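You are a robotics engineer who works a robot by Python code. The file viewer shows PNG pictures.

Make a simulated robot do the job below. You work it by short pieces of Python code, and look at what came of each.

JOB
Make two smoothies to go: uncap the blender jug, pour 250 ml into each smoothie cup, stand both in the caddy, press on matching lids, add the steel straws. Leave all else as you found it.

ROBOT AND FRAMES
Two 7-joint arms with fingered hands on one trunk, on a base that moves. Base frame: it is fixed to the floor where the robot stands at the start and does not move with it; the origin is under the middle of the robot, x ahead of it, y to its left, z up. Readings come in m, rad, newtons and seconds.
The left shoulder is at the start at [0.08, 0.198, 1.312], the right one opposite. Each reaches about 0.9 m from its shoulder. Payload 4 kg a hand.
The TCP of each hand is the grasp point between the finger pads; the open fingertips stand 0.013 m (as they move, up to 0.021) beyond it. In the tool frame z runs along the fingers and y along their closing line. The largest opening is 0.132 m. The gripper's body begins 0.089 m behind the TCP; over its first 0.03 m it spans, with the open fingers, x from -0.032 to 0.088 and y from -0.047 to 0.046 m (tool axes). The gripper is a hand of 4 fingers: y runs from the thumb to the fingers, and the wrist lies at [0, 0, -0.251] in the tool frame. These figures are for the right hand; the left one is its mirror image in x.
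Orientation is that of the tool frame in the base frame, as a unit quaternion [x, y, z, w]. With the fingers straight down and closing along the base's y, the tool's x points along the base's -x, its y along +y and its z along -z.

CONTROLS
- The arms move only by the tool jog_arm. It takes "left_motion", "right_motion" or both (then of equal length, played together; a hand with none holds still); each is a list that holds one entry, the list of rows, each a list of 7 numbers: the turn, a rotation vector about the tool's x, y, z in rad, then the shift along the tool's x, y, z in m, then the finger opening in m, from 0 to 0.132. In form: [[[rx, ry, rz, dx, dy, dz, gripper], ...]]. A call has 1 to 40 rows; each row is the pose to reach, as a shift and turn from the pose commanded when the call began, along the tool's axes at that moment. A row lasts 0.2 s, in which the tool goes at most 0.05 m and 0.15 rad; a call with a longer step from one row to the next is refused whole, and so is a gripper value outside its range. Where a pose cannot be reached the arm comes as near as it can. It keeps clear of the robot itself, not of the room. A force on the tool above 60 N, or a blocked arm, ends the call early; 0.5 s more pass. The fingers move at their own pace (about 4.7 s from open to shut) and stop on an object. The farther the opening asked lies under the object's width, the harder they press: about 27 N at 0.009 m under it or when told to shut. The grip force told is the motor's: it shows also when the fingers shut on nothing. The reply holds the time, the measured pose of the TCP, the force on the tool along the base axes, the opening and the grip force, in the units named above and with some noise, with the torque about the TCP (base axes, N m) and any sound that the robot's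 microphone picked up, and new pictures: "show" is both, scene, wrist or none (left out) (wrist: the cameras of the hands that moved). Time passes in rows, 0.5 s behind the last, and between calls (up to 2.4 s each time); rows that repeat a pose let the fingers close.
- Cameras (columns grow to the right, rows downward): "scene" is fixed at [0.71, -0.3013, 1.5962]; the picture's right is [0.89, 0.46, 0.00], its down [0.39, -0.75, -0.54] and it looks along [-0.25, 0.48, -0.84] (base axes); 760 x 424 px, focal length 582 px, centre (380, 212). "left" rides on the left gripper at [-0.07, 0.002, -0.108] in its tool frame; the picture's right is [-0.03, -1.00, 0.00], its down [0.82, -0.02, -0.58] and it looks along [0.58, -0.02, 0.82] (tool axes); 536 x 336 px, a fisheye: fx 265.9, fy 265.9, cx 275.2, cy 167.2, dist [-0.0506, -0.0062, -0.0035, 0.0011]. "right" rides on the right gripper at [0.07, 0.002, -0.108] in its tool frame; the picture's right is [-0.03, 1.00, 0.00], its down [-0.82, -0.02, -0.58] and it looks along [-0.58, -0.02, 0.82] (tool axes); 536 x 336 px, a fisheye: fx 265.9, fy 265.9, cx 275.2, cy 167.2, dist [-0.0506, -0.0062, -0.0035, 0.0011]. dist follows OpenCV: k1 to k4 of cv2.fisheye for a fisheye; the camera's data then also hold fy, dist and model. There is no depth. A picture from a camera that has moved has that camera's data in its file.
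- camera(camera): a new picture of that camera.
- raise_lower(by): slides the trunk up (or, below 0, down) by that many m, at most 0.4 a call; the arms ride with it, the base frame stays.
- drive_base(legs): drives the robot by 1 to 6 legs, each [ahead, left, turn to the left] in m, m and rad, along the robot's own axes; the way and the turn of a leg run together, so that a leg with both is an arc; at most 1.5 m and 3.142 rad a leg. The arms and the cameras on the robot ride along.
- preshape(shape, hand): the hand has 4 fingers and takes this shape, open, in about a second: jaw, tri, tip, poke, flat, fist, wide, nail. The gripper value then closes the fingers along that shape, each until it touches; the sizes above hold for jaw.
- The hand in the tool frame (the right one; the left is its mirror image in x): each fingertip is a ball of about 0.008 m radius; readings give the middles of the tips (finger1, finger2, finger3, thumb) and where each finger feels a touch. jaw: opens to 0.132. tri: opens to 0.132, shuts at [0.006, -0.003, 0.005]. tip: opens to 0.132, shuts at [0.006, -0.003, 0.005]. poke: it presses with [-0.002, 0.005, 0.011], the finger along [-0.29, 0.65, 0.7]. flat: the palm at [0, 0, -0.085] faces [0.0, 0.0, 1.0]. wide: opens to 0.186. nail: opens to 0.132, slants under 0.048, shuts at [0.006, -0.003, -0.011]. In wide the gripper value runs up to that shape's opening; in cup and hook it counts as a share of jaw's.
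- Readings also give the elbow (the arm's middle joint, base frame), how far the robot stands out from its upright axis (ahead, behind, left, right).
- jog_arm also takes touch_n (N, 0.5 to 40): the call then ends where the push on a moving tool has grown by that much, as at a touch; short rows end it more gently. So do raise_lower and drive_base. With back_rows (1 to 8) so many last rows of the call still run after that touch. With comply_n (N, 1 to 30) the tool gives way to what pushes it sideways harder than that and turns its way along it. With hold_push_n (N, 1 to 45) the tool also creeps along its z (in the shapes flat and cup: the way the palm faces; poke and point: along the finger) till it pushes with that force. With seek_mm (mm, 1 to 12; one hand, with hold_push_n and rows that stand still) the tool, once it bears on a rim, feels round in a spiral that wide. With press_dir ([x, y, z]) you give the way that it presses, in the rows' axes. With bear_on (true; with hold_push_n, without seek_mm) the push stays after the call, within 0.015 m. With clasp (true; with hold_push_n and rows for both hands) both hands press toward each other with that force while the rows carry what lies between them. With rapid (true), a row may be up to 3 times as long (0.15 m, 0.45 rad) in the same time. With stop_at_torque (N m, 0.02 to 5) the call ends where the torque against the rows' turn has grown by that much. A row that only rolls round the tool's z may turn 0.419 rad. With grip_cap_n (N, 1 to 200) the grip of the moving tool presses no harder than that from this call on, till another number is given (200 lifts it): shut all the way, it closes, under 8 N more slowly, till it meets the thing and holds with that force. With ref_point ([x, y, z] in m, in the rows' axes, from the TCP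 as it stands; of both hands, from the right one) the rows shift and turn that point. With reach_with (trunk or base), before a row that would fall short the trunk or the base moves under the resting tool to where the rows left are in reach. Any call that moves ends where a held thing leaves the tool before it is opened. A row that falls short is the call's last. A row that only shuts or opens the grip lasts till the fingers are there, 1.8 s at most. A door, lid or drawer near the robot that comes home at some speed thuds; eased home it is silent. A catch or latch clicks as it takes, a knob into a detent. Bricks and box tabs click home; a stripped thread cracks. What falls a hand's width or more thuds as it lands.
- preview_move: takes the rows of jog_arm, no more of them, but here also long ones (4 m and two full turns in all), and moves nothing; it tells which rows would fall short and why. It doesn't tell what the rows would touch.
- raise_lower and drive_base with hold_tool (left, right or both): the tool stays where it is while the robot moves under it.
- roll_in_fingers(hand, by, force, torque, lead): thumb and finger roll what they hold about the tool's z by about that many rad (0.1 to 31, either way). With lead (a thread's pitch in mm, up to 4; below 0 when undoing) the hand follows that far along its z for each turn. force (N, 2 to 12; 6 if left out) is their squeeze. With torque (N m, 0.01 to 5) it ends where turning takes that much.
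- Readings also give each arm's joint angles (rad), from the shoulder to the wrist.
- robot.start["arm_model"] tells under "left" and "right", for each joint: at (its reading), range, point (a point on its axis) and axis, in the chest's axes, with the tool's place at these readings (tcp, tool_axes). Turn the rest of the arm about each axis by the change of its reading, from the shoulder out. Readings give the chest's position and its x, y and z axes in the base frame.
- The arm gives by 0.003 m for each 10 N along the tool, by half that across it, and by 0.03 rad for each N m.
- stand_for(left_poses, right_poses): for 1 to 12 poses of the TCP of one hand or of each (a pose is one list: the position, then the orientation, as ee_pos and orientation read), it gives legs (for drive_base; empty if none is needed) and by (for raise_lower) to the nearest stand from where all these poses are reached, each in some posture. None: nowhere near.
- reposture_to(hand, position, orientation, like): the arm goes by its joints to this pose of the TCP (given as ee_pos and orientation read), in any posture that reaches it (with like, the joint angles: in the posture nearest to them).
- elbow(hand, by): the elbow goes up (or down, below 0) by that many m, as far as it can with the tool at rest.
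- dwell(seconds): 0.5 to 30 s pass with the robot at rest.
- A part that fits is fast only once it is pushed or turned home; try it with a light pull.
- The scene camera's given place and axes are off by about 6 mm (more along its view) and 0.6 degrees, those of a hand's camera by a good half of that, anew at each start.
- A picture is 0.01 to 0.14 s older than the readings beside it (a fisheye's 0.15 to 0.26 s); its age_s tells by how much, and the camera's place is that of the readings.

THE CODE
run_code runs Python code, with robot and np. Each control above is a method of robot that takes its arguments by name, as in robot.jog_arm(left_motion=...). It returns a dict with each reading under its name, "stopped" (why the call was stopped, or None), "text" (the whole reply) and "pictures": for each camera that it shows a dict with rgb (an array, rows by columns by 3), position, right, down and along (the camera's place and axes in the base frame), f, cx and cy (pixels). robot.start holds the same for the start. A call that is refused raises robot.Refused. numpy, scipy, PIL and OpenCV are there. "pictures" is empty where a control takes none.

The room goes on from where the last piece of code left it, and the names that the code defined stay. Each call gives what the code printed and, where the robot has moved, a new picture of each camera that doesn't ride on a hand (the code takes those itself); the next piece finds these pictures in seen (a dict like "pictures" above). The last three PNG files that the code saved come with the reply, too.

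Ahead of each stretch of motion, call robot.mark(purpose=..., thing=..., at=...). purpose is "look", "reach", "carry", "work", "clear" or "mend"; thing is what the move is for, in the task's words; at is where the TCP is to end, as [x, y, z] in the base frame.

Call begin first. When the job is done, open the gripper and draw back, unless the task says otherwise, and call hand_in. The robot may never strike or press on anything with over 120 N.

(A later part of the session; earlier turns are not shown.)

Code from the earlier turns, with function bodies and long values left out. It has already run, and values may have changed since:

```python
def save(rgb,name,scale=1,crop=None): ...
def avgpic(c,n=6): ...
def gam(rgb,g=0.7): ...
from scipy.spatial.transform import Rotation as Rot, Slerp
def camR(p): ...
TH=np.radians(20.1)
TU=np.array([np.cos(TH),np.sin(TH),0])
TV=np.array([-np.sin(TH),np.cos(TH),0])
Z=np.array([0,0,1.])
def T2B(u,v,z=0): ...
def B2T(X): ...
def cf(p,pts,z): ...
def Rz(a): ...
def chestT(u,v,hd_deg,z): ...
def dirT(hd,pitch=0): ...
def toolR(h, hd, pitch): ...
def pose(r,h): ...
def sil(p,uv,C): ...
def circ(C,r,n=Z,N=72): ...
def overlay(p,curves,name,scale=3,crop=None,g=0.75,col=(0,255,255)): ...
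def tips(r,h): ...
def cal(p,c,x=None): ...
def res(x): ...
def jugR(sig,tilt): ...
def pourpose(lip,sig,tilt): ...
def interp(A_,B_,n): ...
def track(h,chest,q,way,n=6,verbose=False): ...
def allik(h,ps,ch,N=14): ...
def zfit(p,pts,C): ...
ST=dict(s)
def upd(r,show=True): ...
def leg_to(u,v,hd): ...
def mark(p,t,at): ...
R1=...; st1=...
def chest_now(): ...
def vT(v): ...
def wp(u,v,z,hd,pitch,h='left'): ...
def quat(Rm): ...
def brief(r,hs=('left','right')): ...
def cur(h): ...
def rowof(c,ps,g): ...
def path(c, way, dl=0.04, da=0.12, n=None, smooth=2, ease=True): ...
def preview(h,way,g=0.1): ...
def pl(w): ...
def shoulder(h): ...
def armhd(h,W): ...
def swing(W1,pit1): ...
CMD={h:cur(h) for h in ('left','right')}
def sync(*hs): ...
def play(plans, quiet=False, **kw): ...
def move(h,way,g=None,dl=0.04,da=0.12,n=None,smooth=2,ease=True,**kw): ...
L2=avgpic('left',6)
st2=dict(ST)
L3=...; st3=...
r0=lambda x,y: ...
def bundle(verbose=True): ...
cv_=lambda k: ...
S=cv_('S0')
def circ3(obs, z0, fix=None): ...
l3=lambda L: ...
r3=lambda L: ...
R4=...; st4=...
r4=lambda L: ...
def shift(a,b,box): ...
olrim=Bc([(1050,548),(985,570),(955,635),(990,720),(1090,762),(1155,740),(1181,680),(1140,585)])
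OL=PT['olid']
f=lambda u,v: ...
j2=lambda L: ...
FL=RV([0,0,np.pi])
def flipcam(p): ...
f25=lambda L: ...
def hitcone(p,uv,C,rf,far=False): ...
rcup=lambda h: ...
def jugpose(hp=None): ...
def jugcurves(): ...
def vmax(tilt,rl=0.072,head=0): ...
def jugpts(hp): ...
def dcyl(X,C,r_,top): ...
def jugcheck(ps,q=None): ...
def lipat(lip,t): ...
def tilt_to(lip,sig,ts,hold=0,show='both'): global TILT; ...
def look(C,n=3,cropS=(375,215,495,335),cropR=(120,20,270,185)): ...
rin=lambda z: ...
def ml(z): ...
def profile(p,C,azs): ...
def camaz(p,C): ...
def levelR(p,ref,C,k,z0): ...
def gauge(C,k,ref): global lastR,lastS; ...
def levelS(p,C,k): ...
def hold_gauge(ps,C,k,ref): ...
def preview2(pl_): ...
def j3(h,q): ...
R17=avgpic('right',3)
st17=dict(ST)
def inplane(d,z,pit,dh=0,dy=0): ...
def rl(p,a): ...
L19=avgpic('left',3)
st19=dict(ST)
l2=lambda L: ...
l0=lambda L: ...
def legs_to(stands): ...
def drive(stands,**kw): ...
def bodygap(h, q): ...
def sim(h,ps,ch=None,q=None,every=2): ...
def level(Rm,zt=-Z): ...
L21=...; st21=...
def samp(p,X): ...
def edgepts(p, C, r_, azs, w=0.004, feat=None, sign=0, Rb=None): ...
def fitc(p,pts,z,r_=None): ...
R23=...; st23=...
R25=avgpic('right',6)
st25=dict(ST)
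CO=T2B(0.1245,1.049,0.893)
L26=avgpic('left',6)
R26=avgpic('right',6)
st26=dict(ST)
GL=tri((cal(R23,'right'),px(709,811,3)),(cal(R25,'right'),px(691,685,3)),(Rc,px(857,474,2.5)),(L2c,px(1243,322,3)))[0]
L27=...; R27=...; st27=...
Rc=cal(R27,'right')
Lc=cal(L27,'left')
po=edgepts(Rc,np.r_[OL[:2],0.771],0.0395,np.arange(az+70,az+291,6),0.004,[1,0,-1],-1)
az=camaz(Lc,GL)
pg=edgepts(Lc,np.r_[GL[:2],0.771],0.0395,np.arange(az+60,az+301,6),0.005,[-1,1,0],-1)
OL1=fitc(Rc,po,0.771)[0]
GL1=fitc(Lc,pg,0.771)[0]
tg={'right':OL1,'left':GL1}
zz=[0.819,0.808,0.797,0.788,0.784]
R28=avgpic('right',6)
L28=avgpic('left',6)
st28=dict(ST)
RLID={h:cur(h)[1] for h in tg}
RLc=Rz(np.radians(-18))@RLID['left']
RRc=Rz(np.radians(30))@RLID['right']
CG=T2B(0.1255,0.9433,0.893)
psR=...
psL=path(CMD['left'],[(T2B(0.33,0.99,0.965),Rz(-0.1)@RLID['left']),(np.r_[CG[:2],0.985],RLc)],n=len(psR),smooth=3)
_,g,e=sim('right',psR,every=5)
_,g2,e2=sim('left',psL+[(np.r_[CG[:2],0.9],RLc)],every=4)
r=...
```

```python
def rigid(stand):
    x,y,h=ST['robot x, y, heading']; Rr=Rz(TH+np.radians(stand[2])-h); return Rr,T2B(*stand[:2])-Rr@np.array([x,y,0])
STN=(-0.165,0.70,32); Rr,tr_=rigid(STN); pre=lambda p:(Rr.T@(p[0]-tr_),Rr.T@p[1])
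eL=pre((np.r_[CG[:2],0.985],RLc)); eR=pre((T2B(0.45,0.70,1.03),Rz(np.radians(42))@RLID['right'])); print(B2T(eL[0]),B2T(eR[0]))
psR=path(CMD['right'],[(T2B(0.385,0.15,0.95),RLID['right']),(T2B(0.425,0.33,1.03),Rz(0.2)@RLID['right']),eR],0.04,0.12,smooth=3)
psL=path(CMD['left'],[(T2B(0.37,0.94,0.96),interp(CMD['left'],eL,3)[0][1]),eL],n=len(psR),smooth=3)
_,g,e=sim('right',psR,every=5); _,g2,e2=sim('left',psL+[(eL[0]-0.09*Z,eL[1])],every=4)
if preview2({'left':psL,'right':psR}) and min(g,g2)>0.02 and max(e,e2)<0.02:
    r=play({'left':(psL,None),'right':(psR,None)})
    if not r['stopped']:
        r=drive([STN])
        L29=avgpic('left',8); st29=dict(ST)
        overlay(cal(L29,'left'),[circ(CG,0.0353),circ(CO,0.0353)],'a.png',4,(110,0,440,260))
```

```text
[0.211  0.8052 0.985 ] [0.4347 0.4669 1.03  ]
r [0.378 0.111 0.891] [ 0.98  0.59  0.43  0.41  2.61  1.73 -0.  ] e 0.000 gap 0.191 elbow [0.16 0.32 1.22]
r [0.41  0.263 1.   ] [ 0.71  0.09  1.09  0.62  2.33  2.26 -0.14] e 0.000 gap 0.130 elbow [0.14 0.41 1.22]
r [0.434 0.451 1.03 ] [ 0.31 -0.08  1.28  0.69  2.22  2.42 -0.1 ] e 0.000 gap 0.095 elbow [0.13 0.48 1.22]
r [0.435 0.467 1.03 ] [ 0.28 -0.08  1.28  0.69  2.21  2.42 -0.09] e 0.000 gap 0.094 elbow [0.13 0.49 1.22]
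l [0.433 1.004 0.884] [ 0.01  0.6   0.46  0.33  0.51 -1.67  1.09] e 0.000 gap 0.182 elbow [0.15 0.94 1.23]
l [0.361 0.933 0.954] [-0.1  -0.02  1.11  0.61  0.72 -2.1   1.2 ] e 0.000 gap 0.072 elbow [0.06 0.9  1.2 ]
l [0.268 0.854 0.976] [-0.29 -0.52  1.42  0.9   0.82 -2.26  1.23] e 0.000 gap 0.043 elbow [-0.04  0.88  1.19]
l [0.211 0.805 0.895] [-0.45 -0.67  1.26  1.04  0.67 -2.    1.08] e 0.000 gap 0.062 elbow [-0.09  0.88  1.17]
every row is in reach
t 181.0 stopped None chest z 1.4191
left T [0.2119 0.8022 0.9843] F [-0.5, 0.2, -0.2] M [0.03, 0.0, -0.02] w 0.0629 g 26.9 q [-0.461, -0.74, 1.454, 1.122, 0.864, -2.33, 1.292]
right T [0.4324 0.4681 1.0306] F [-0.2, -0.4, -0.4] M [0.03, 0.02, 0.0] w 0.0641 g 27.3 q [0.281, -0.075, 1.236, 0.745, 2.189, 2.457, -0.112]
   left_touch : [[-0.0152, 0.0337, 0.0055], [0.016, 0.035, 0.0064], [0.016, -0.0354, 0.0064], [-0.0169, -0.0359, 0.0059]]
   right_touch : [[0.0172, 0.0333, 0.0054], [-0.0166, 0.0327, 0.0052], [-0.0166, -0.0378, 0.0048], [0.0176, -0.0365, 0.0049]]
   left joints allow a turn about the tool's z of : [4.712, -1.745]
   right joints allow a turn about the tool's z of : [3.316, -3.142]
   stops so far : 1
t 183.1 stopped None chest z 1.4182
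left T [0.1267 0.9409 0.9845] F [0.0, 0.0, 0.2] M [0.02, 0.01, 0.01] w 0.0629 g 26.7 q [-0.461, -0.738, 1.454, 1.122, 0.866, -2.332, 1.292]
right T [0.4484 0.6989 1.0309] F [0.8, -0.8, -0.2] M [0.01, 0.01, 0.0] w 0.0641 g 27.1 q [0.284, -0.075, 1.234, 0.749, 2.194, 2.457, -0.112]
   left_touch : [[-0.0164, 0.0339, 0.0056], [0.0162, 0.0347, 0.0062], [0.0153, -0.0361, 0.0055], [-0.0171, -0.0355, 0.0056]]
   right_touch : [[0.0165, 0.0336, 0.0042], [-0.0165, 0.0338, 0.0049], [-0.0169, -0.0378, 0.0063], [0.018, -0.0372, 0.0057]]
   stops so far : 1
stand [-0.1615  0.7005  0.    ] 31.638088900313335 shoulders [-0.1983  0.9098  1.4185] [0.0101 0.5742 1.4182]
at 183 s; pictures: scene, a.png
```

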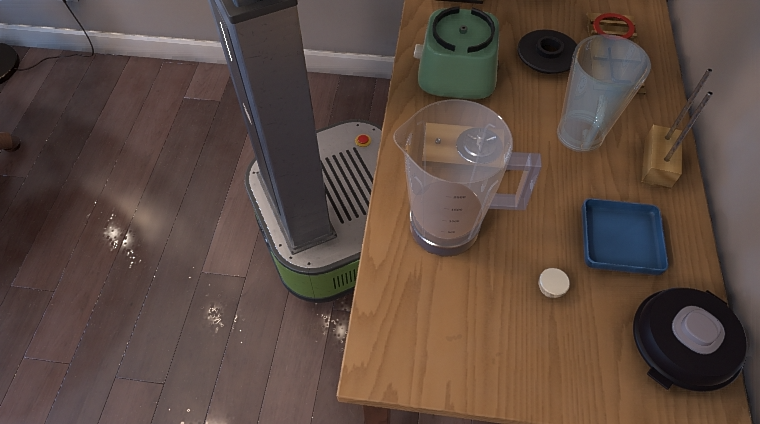

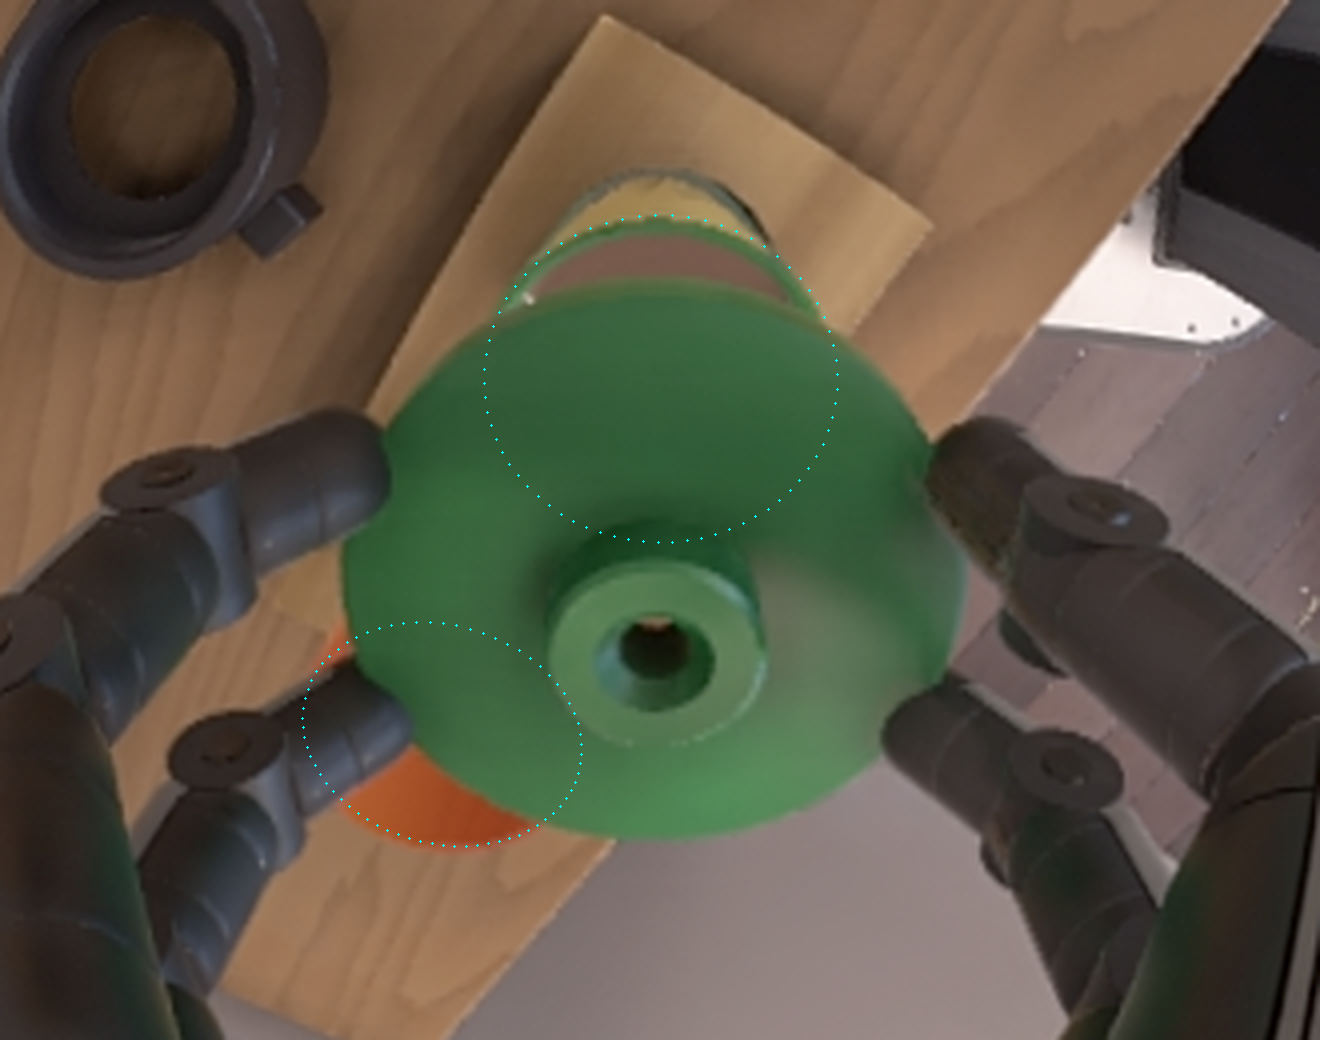

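```python
CAMT={}
for h,pl_ in [('left',[(L2,st2),(L3,st3),(L19,st19),(L21,st21),(L26,st26),(L27,st27),(L28,st28),(L29,st29)]),('right',[(R1,st1),(R4,st4),(R17,st17),(R23,st23),(R25,st25),(R26,st26),(R27,st27),(R28,st28)])]:
    ts=[pose(st,h)[1].T@(p['position']-pose(st,h)[0]) for p,st in pl_]; Rs=Rot.from_matrix([pose(st,h)[1].T@camR(p) for p,st in pl_])
    CAMT[h]=(np.mean(ts,0),Rs.mean().as_matrix()); print(h,np.mean(ts,0),np.std(ts,0))
def tool_of(p,h):
    Rm=camR(p)@CAMT[h][1].T; return p['position']-Rm@CAMT[h][0],Rm
def fine(h,n=8): return tool_of(avgpic(h,n),h)
Lc=cal(L29,'left'); c=tool_of(L29,'left'); az=camaz(Lc,CG)
pc=edgepts(Lc,CG,0.0355,np.arange(az-60,az+66,5),0.002,[1,-0.7,0],1)
Cg=fitc(Lc,pc,0.893,0.0354); print('cup',B2T(Cg[0]),Cg[1:],fitc(Lc,pc,0.893)[1:])
pl_=edgepts(Lc,c[0]-0.006*Z,0.0395,np.r_[az-45:az+46:6,az+80:az+100:5,az+140:az+221:6,az+260:az+281:5],0.0015,[-1,1,0],-1)
for dz in (0.004,0.006): a=fitc(Lc,pl_,c[0][2]-dz); print('lid',dz,B2T(a[0]),a[1:],c[1].T@(a[0]-c[0]))
print('tcp',B2T(c[0]),'lid tilt',vT(c[1]@tool_of(L28,'left')[1].T@Z))
```

```text
left [-0.0696  0.0018 -0.1077] [0.0004 0.0007 0.0008]
right [ 0.0684  0.003  -0.1073] [0.001  0.0006 0.0008]
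cup [0.1258 0.9443 0.893 ] (0.0354, 0.0001839085781922753) (np.float64(0.036506480284642255), 7.802119641843809e-05)
lid 0.004 [0.128  0.9405 0.9813] (np.float64(0.03953093821313167), 0.00012642990252059727) [-0.0009  0.0002  0.004 ]
lid 0.006 [0.1274 0.9416 0.9793] (np.float64(0.040237997922269716), 0.00012621902579640354) [0.0003 0.0002 0.006 ]
tcp [0.1274 0.9412 0.9853] lid tilt [-0.001 -0.     1.   ]
at 183 s; pictures: none, as the robot has not moved
```

```python
CAMT['left']=(np.array([-0.07,0.002,-0.108]),CAMT['left'][1]); CAMT['right']=(np.array([0.07,0.002,-0.108]),CAMT['right'][1])
c=tool_of(L29,'left'); lidc=fitc(Lc,pl_,c[0][2]-0.0055)[0]; goal=c[0]+(Cg[0]-lidc)*[1,1,0]+0.0003*TV
p0=CMD['left'][0]+(goal-c[0]); dzL=CMD['left'][0][2]-c[0][2]; Rn=CMD['left'][1]
r=move('left',[(np.r_[p0[:2],0.95],Rn),(np.r_[p0[:2],0.914+dzL],Rn)],dl=0.018)
c=fine('left'); d=(goal-c[0])*[1,1,0]; print('left off',vT(d*1000),B2T(c[0]),'lid tilt',vT(c[1]@tool_of(L28,'left')[1].T@Z))
if np.linalg.norm(d)<0.004:
    p0=p0+0.8*d; mark('work','press the green lid on',np.r_[goal[:2],0.901])
    r=play({'left':([(np.r_[p0[:2],z+dzL],Rn) for z in np.arange(0.9125,0.894,-0.002)],None)},touch_n=4)
    c=fine('left'); print('left off',vT((goal-c[0])*[1000,1000,0]),B2T(c[0]))
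    L30=avgpic('left',4); save(gam(L30['rgb']),'a.png',4,(110,0,440,260))
    R30=avgpic('right',6); save(gam(R30['rgb']),'b.png',2.5)
```

```text
t 184.8 stopped None chest z 1.419
left T [0.126  0.9432 0.9138] F [0.2, 0.1, 0.3] M [0.0, -0.01, -0.04] w 0.0628 g 26.5 q [-0.454, -0.66, 1.239, 1.11, 0.716, -2.093, 1.136]
   left_touch : [[-0.0162, 0.0339, 0.006], [0.0159, 0.0347, 0.0072], [0.0162, -0.0362, 0.0059], [-0.0168, -0.0354, 0.0059]]
   right_touch : [[0.0181, 0.0337, 0.0048], [-0.0173, 0.0328, 0.0046], [-0.0171, -0.0381, 0.0066], [0.0178, -0.0374, 0.0051]]
   left joints allow a turn about the tool's z of : [4.363, -1.92]
   stops so far : 1
left off [1.386 2.089 0.   ] [0.124  0.9425 0.9149] lid tilt [ 0.002 -0.     1.   ]
t 186.2 stopped stopped in row 5 (left hand): the force on the tool changed by as much as was asked; the commanded pose now lies on the row's line, as far along as the tool got chest z 1.4189
left T [0.1274 0.945  0.9112] F [-0.3, -0.5, 0.3] M [0.0, 0.0, -0.01] w 0.0628 g 26.9 q [-0.447, -0.648, 1.23, 1.101, 0.712, -2.082, 1.122]
   left_touch : [[-0.0155, 0.0341, 0.0056], [0.0156, 0.0358, 0.0062], [0.017, -0.0357, 0.0057], [-0.0169, -0.0359, 0.0059]]
   right_touch : [[0.0169, 0.0319, 0.0052], [-0.0169, 0.0333, 0.0046], [-0.0168, -0.0383, 0.0052], [0.0186, -0.0372, 0.0055]]
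   left joints allow a turn about the tool's z of : [4.363, -1.92]
   stops so far : 1
   stopped in row 5 (left hand) : the force on the tool changed by as much as was asked; the commanded pose now lies on the row's line, as far along as the tool got
left off [-0.636 -0.22   0.   ] [0.126  0.9448 0.9113]
at 186 s; pictures: scene, a.png, b.png
```

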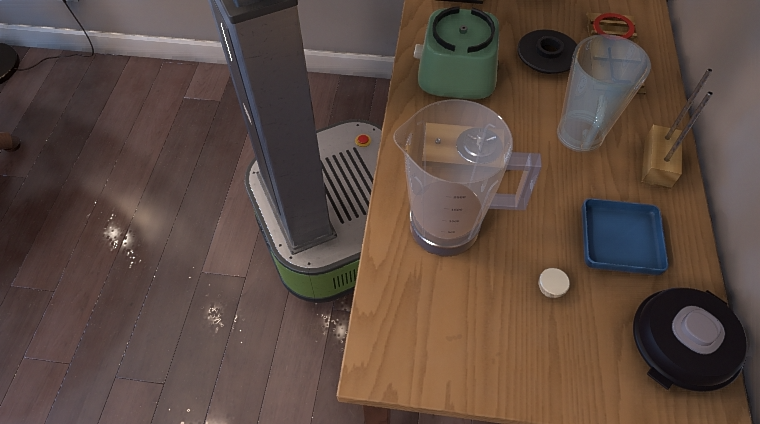

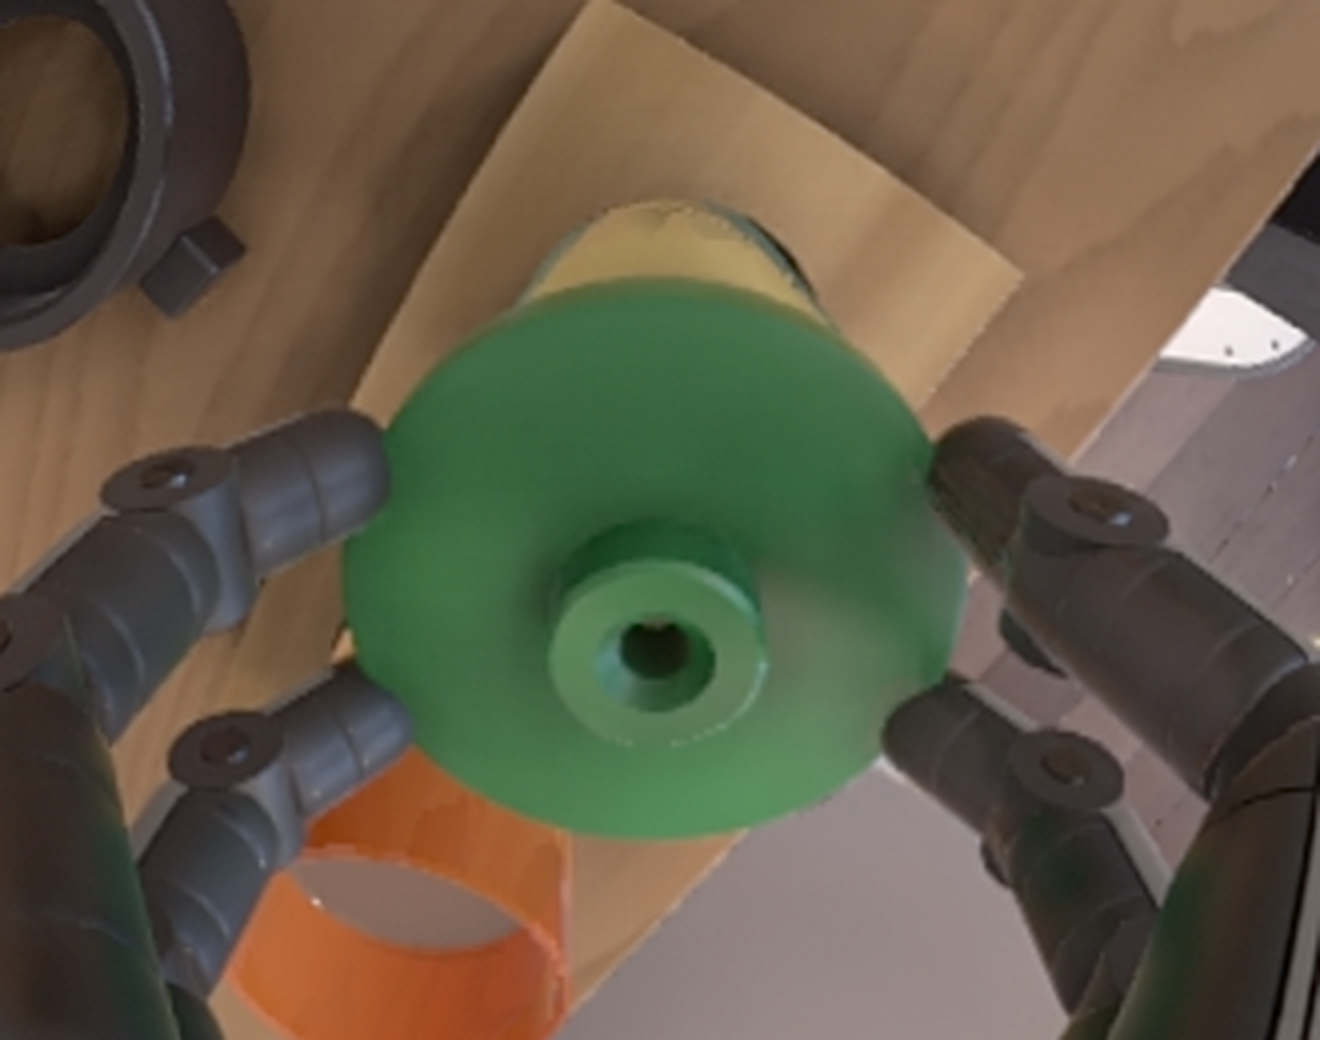

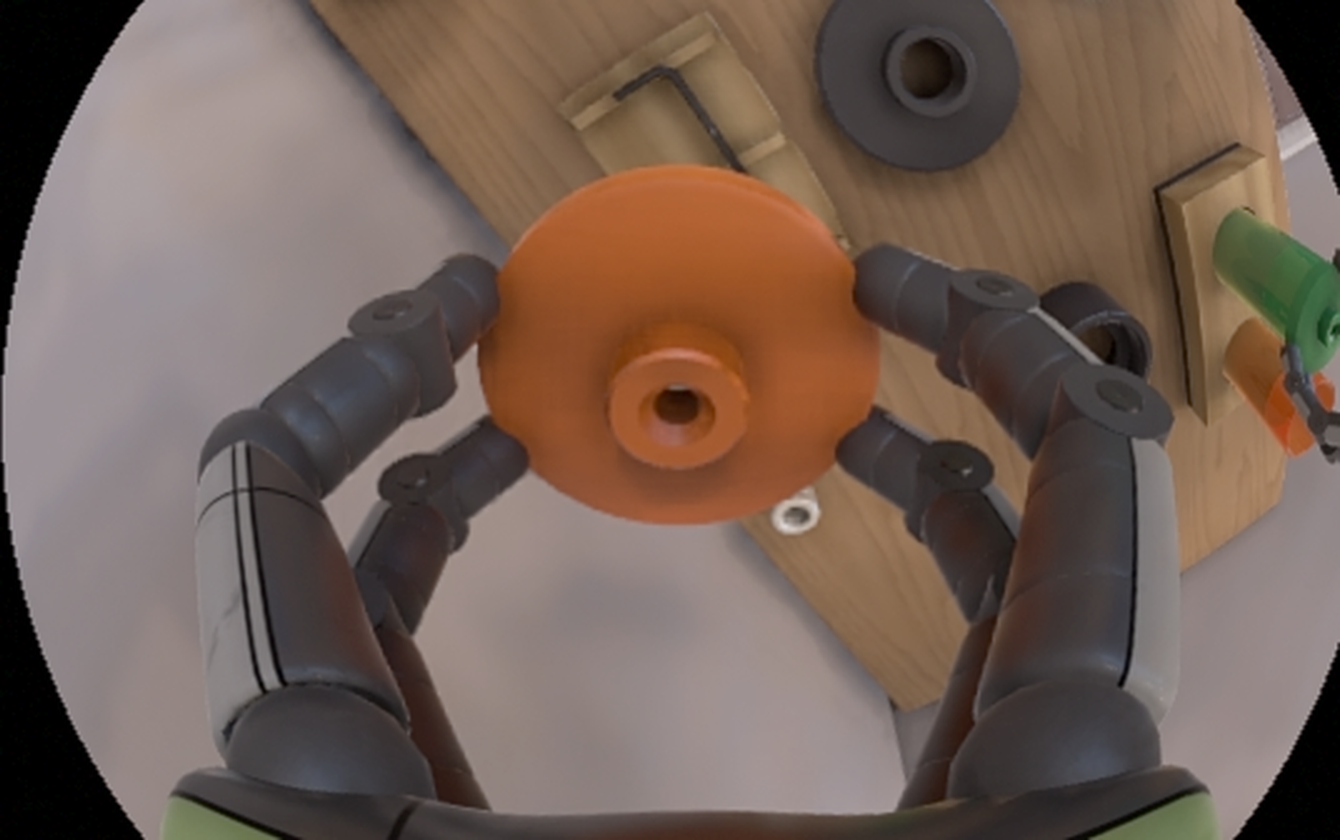

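```python
c=CMD['left']
r=play({'left':([c]*6,None)},hold_push_n=10)
c=fine('left'); print('left off',vT((goal-c[0])*[1000,1000,0]),B2T(c[0]),'F',vT(np.array(r['left_ft_force'])),'M',vT(np.array(r['left_wrist_torque'])))
L31=avgpic('left',4); save(gam(L31['rgb']),'a.png',4,(110,0,440,260)); print(shift(L30,L31,(240,130,310,195)))
```

```text
t 187.9 stopped None chest z 1.419
left T [0.1279 0.945  0.9101] F [-2.6, -1.3, 8.6] M [-0.29, 0.18, -0.03] w 0.0628 g 26.8 q [-0.443, -0.635, 1.227, 1.086, 0.716, -2.084, 1.121]
   left_mean force : [-1.79, -0.86, 8.97]
   left_touch : [[-0.0165, 0.0344, 0.0054], [0.0158, 0.0348, 0.0064], [0.0171, -0.0368, 0.0059], [-0.0159, -0.0371, 0.0062]]
   right_mean force : [0.08, -0.3, -0.19]
   right_touch : [[0.017, 0.0328, 0.0049], [-0.0172, 0.0333, 0.0046], [-0.017, -0.038, 0.0062], [0.0177, -0.0372, 0.0042]]
   left joints allow a turn about the tool's z of : [4.363, -1.92]
   stops so far : 1
left off [-1.303 -0.41   0.   ] [0.1267 0.945  0.9096] F [-2.888 -0.327  8.6  ] M [-0.21   0.269 -0.03 ]
(array([-0.2465,  1.0228], dtype=float32), 0.9945583151533128)
at 188 s; pictures: scene, a.png
```

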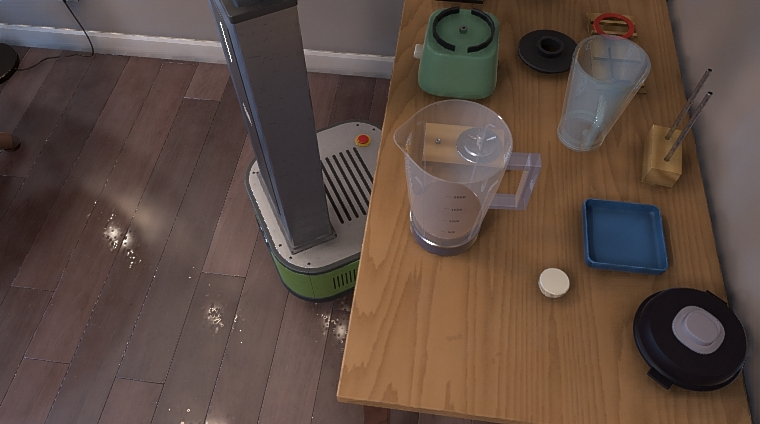

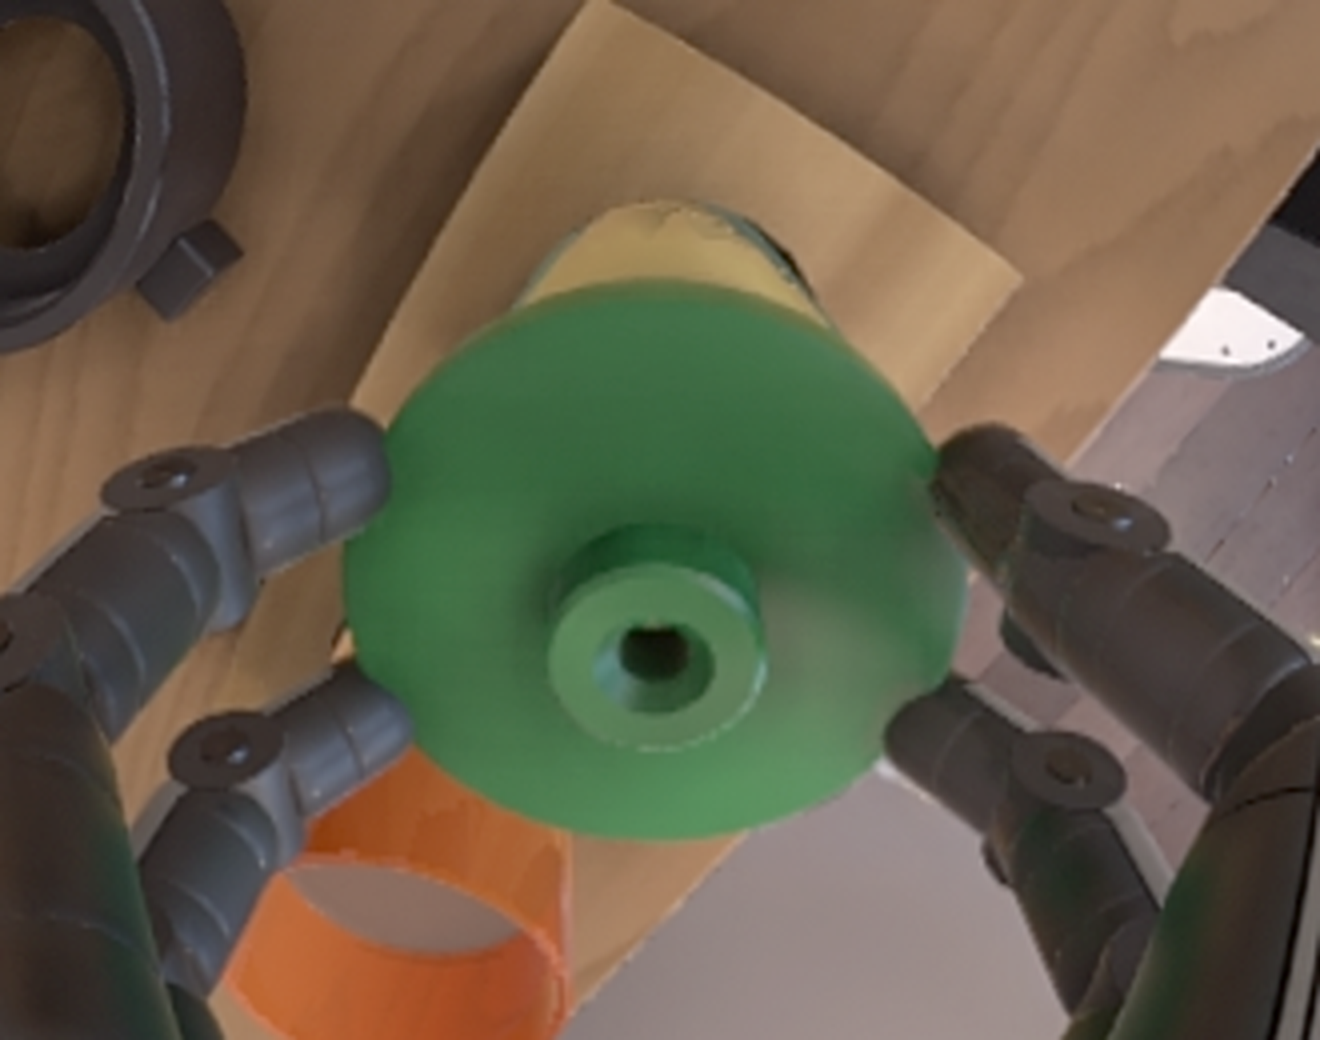

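```python
c=CMD['left']; sh_=-0.0019*TU-0.0014*TV
r=play({'left':([(c[0]+0.003*Z,c[1]),(c[0]+0.0048*Z+0.5*sh_,c[1]),(c[0]+0.0048*Z+sh_,c[1])],None)},quiet=True)
def rep(h,r):
    c=fine(h); F=np.array(r.get(h+'_mean force',r[h+'_ft_force']))
    print('t',r['t'],'off',vT((c[0]-goal)*[1000,1000,0]),'z %.4f'%c[0][2],'F',vT(F),vT(np.array(r[h+'_ft_force'])),'M',vT(np.array(r[h+'_wrist_torque'])),'heard',r.get('heard'),r['stopped'])
rep('left',r)
r=play({'left':([CMD['left']]*7,None)},hold_push_n=8,quiet=True); rep('left',r)
L31=avgpic('left',4); save(gam(L31['rgb']),'a.png',4,(110,0,440,260))
```

```text
t 189.0 off [-0.41  -0.774 -0.   ] z 0.9095 F [ 0.284  1.067 -0.6  ] [ 0.284  1.067 -0.6  ] M [-0.003 -0.009 -0.02 ] heard None None
t 190.9 off [-0.863 -0.778 -0.   ] z 0.9044 F [-1.403 -1.041  5.07 ] [-2.018 -0.859  8.1  ] M [-0.038  0.099  0.   ] heard None None
at 191 s; pictures: scene, a.png
```

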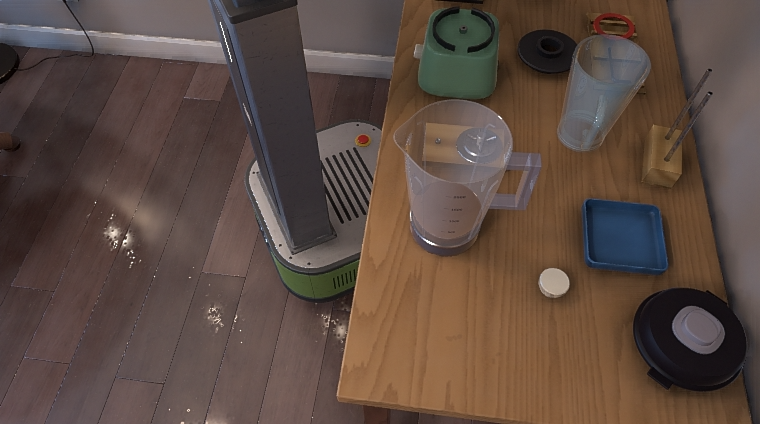

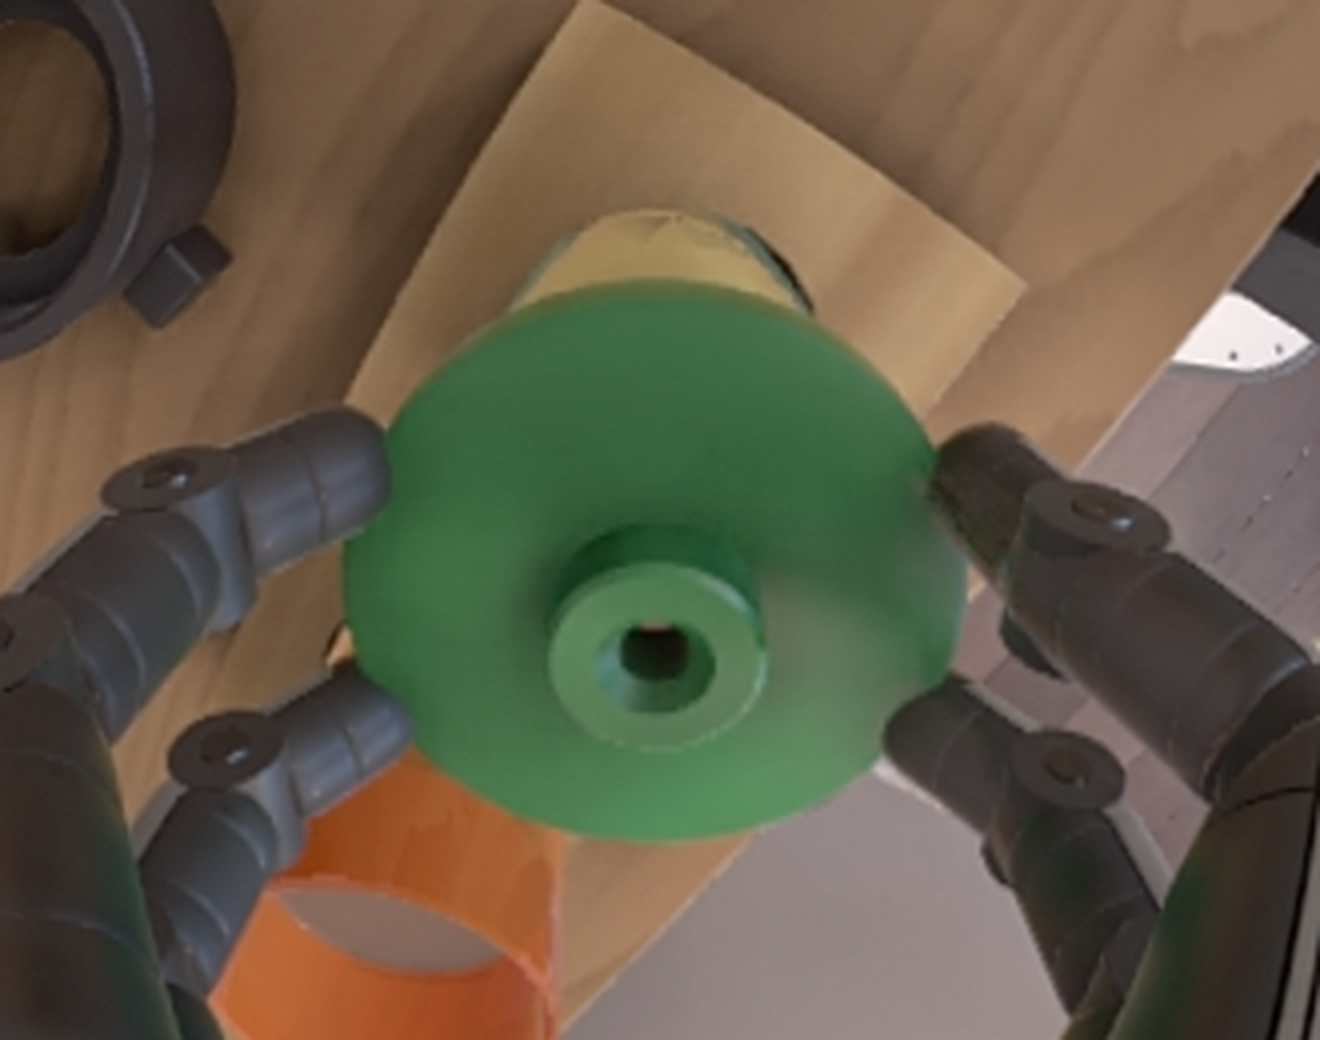

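```python
c=CMD['left']; c=(c[0]-0.0008*TU-0.0004*TV,c[1])
r=play({'left':([c]*8,None)},hold_push_n=26,quiet=True); rep('left',r); print(r['left_touch'],r['left_width'])
L32=avgpic('left',4); save(gam(L32['rgb']),'a.png',4,(110,0,440,260)); print(shift(L31,L32,(240,130,310,195)))
```

```text
t 193.0 off [-0.177 -1.42  -0.   ] z 0.9026 F [-4.352 -1.591 24.7  ] [-4.753 -1.349 26.1  ] M [-0.219  0.304 -0.09 ] heard snap None
[[-0.0158, 0.0328, 0.0055], [0.0175, 0.0348, 0.0056], [0.0171, -0.0365, 0.0066], [-0.0168, -0.0371, 0.0063]] 0.0634
(array([1.361 , 0.4152], dtype=float32), 0.9906691060773342)
at 193 s; pictures: scene, a.png
```

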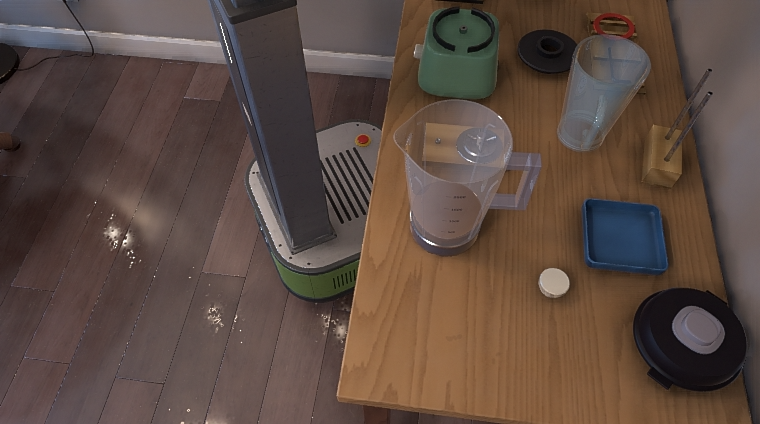

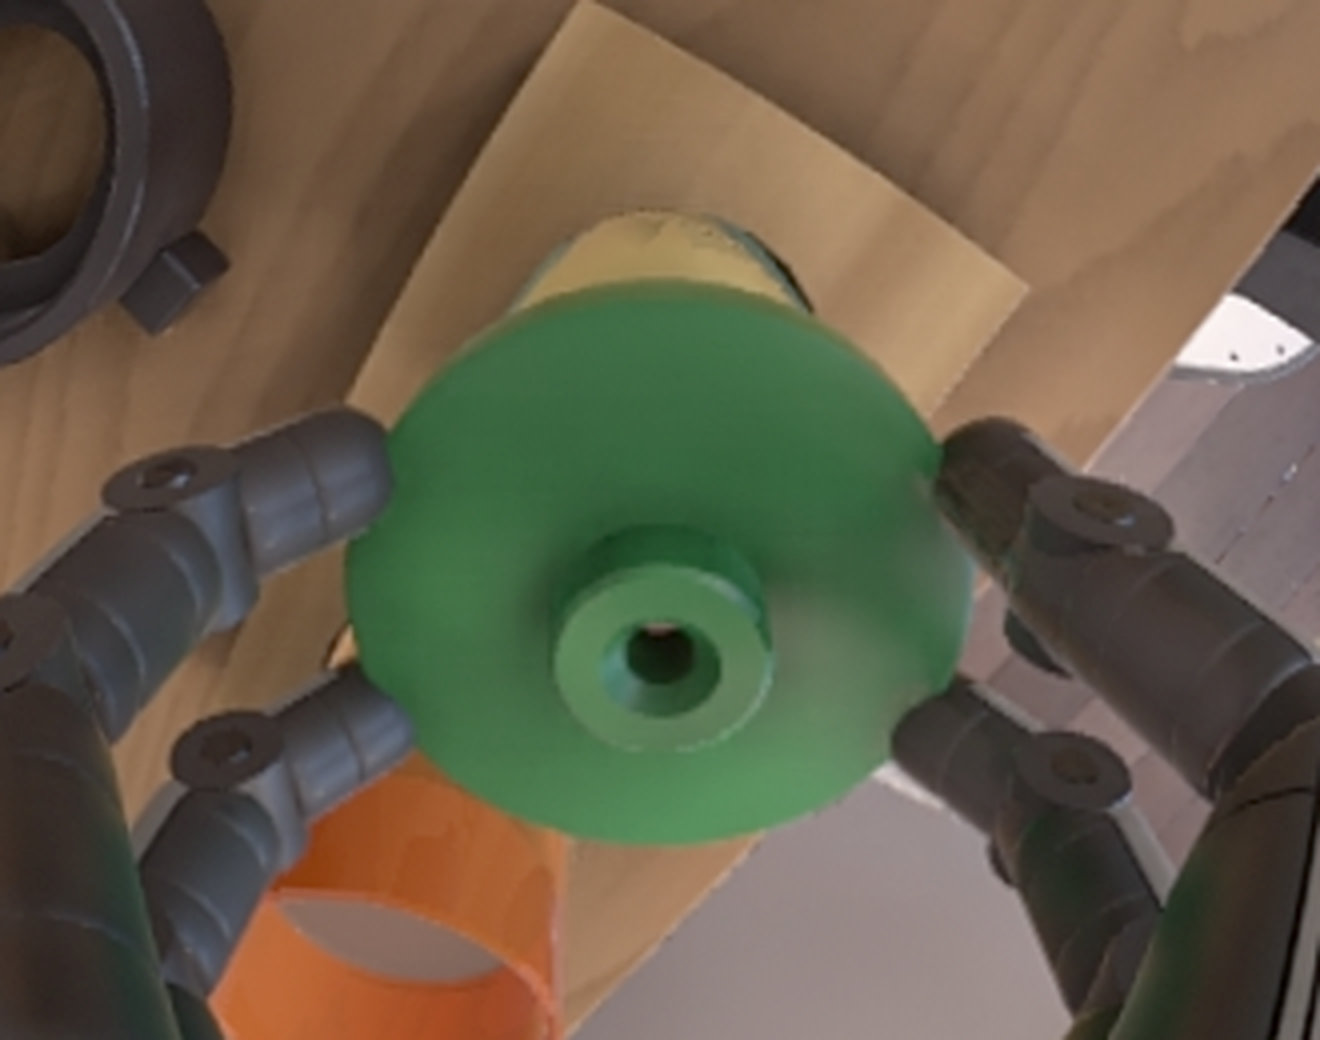

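```python
c=CMD['left']
r=play({'left':([(c[0]+dz*Z,c[1]) for dz in (0.004,0.0075,0.009,0.009,0.009,0.009,0.009)],None)},quiet=True); rep('left',r)
```

```text
t 194.9 off [-1.456 -0.891 -0.   ] z 0.9027 F [0.293 0.074 7.7  ] [0.009 0.316 7.6  ] M [-0.098  0.11   0.03 ] heard None None
at 195 s; pictures: scene
```

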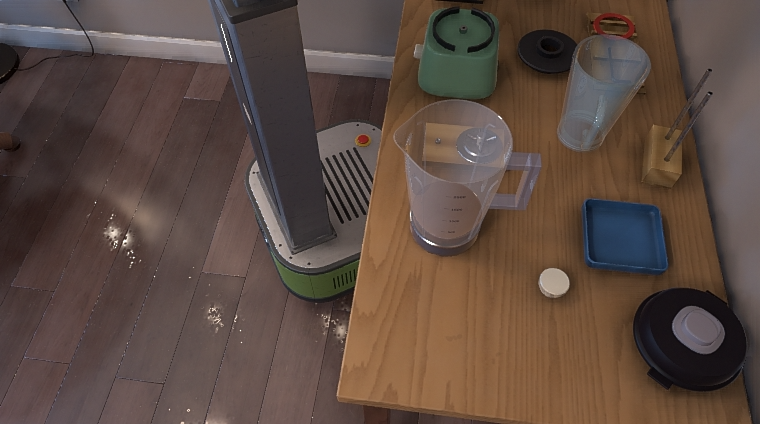

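```python
c=CMD['left']
r=play({'left':([(c[0]+dz*Z+0.0006*TU,c[1]) for dz in (0.003,0.005,0.005,0.005,0.005,0.005)],None)},quiet=True); rep('left',r)
```

```text
t 196.6 off [-0.808 -1.251 -0.   ] z 0.9036 F [-0.309 -0.611 -3.72 ] [-0.35  -0.085 -3.7  ] M [-0.059  0.043  0.   ] heard None None
at 197 s; pictures: scene
```

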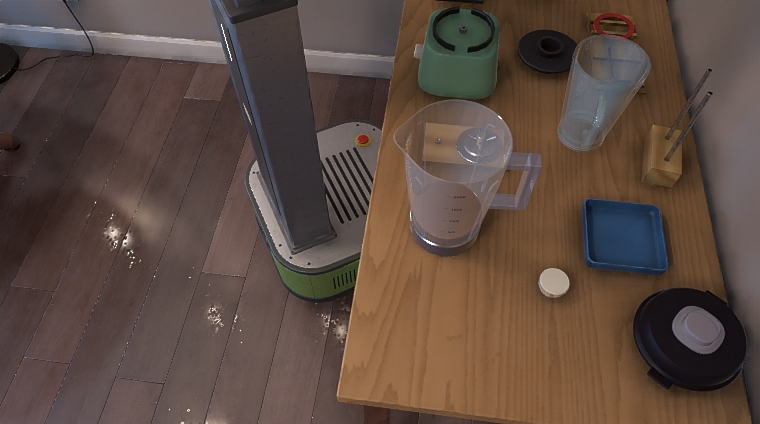

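```python
GLID=goal+np.array([0,0,0])-0.0008*TU-0.0011*TV
c=CMD['left']; c1=(c[0]-0.0017*Z,c[1]); RLw=toolR('left',248,72)@FL; PLw=T2B(0.135,1.29,1.14)+0.251*RLw[:,2]
psL=[c1]*5+path(c1,[(c[0]+0.045*Z,c[1]),(T2B(0.15,1.07,0.96),toolR('left',-15,90)),(T2B(0.135,1.21,0.94),toolR('left',35,90)),(PLw,RLw)],0.035,0.14,smooth=2)
gL=[0.045]+[0.092]*7+[0.15]*(len(psL)-8)
RRc=Rz(np.radians(52))@RLID['right']; CO=T2B(0.1245,1.050,0.893)
psR=[CMD['right']]*9; psR+=path(CMD['right'],[(T2B(0.33,0.92,1.01),Rz(np.radians(48))@RLID['right']),(np.r_[CO[:2],0.985],RRc)],n=len(psL)-9,smooth=4)
_,g,e=sim('right',psR+[(np.r_[CO[:2],0.9],RRc)],every=6); _,g2,e2=sim('left',psL,every=4)
if preview2({'left':psL+psL[-1:],'right':psR+[(np.r_[CO[:2],0.9],RRc)]}) and min(g,g2)>0.02 and max(e,e2)<0.02:
    mark('carry','orange lid',np.r_[CO[:2],0.902])
    r=play({'left':(psL,gL),'right':(psR,None)})
    R33=avgpic('right',10); L33=avgpic('left',8); st33=dict(ST)
    overlay(cal(R33,'right'),[circ(CO,0.0353)],'a.png',4,(110,0,440,260))
    overlay(flipcam(cal(L33,'left')),[circ(CO,0.0353,N=24),circ(np.r_[GLID[:2],0.897],0.0395,N=24)],'b.png',2.5)
```

```text
r [0.448 0.699 1.031] [ 0.28 -0.07  1.23  0.75  2.2   2.45 -0.1 ] e 0.000 gap 0.096 elbow [0.16 0.62 1.22]
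r [0.448 0.699 1.031] [ 0.28 -0.07  1.23  0.75  2.2   2.45 -0.1 ] e 0.000 gap 0.096 elbow [0.16 0.62 1.22]
r [0.394 0.801 1.021] [ 0.02 -0.11  1.19  0.83  2.19  2.46  0.09] e 0.000 gap 0.070 elbow [0.14 0.65 1.21]
r [0.275 0.954 1.003] [-0.4   0.    1.02  0.86  2.22  2.42  0.47] e 0.000 gap 0.067 elbow [0.1  0.71 1.19]
r [0.124 1.05  0.985] [-0.78  0.16  0.82  0.86  2.28  2.33  0.86] e 0.000 gap 0.093 elbow [0.05 0.75 1.19]
r [0.124 1.05  0.9  ] [-0.78  0.22  0.6   0.82  2.47  2.01  1.05] e 0.000 gap 0.093 elbow [0.05 0.75 1.17]
l [0.127 0.943 0.914] [-0.45 -0.65  1.24  1.09  0.72 -2.09  1.12] e 0.000 gap 0.062 elbow [-0.18  0.91  1.17]
l [0.127 0.943 0.914] [-0.45 -0.65  1.24  1.09  0.72 -2.09  1.12] e 0.000 gap 0.062 elbow [-0.18  0.91  1.17]
l [0.135 0.987 0.961] [-0.32 -0.65  1.39  1.03  0.8  -2.22  1.35] e 0.000 gap 0.047 elbow [-0.16  0.92  1.19]
l [0.148 1.073 0.959] [-0.12 -0.47  1.36  0.86  0.76 -2.17  1.65] e 0.000 gap 0.028 elbow [-0.13  0.94  1.19]
l [0.141 1.158 0.947] [ 0.08 -0.29  1.28  0.7   0.71 -2.09  1.94] e 0.000 gap 0.046 elbow [-0.11  0.98  1.2 ]
l [0.126 1.213 0.928] [ 0.21 -0.02  1.15  0.46  0.72 -2.06  2.29] e 0.000 gap 0.099 elbow [-0.08  1.02  1.21]
l [0.106 1.218 0.901] [ 0.29  0.26  0.94  0.19  0.81 -2.09  2.61] e 0.000 gap 0.151 elbow [-0.06  1.07  1.23]
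every row is in reach
t 203.2 stopped None chest z 1.4155
left T [0.1008 1.2185 0.89  ] F [-0.3, -0.4, -0.2] M [-0.02, 0.01, 0.0] w 0.1478 g 0.1 q [0.302, 0.229, 0.956, 0.201, 0.803, -2.072, 2.602]
right T [0.123  1.0501 0.9849] F [-0.1, -0.4, -0.2] M [-0.03, -0.02, -0.01] w 0.0639 g 26.9 q [-0.782, 0.133, 0.867, 0.85, 2.274, 2.34, 0.859]
   right_touch : [[0.0164, 0.0328, 0.0055], [-0.0167, 0.0335, 0.0043], [-0.0168, -0.0376, 0.0063], [0.0175, -0.0367, 0.0056]]
   left joints allow a turn about the tool's z of : [5.934, -0.349]
   right joints allow a turn about the tool's z of : [2.269, -4.014]
   stops so far : 1
at 203 s; pictures: scene, a.png, b.png
```

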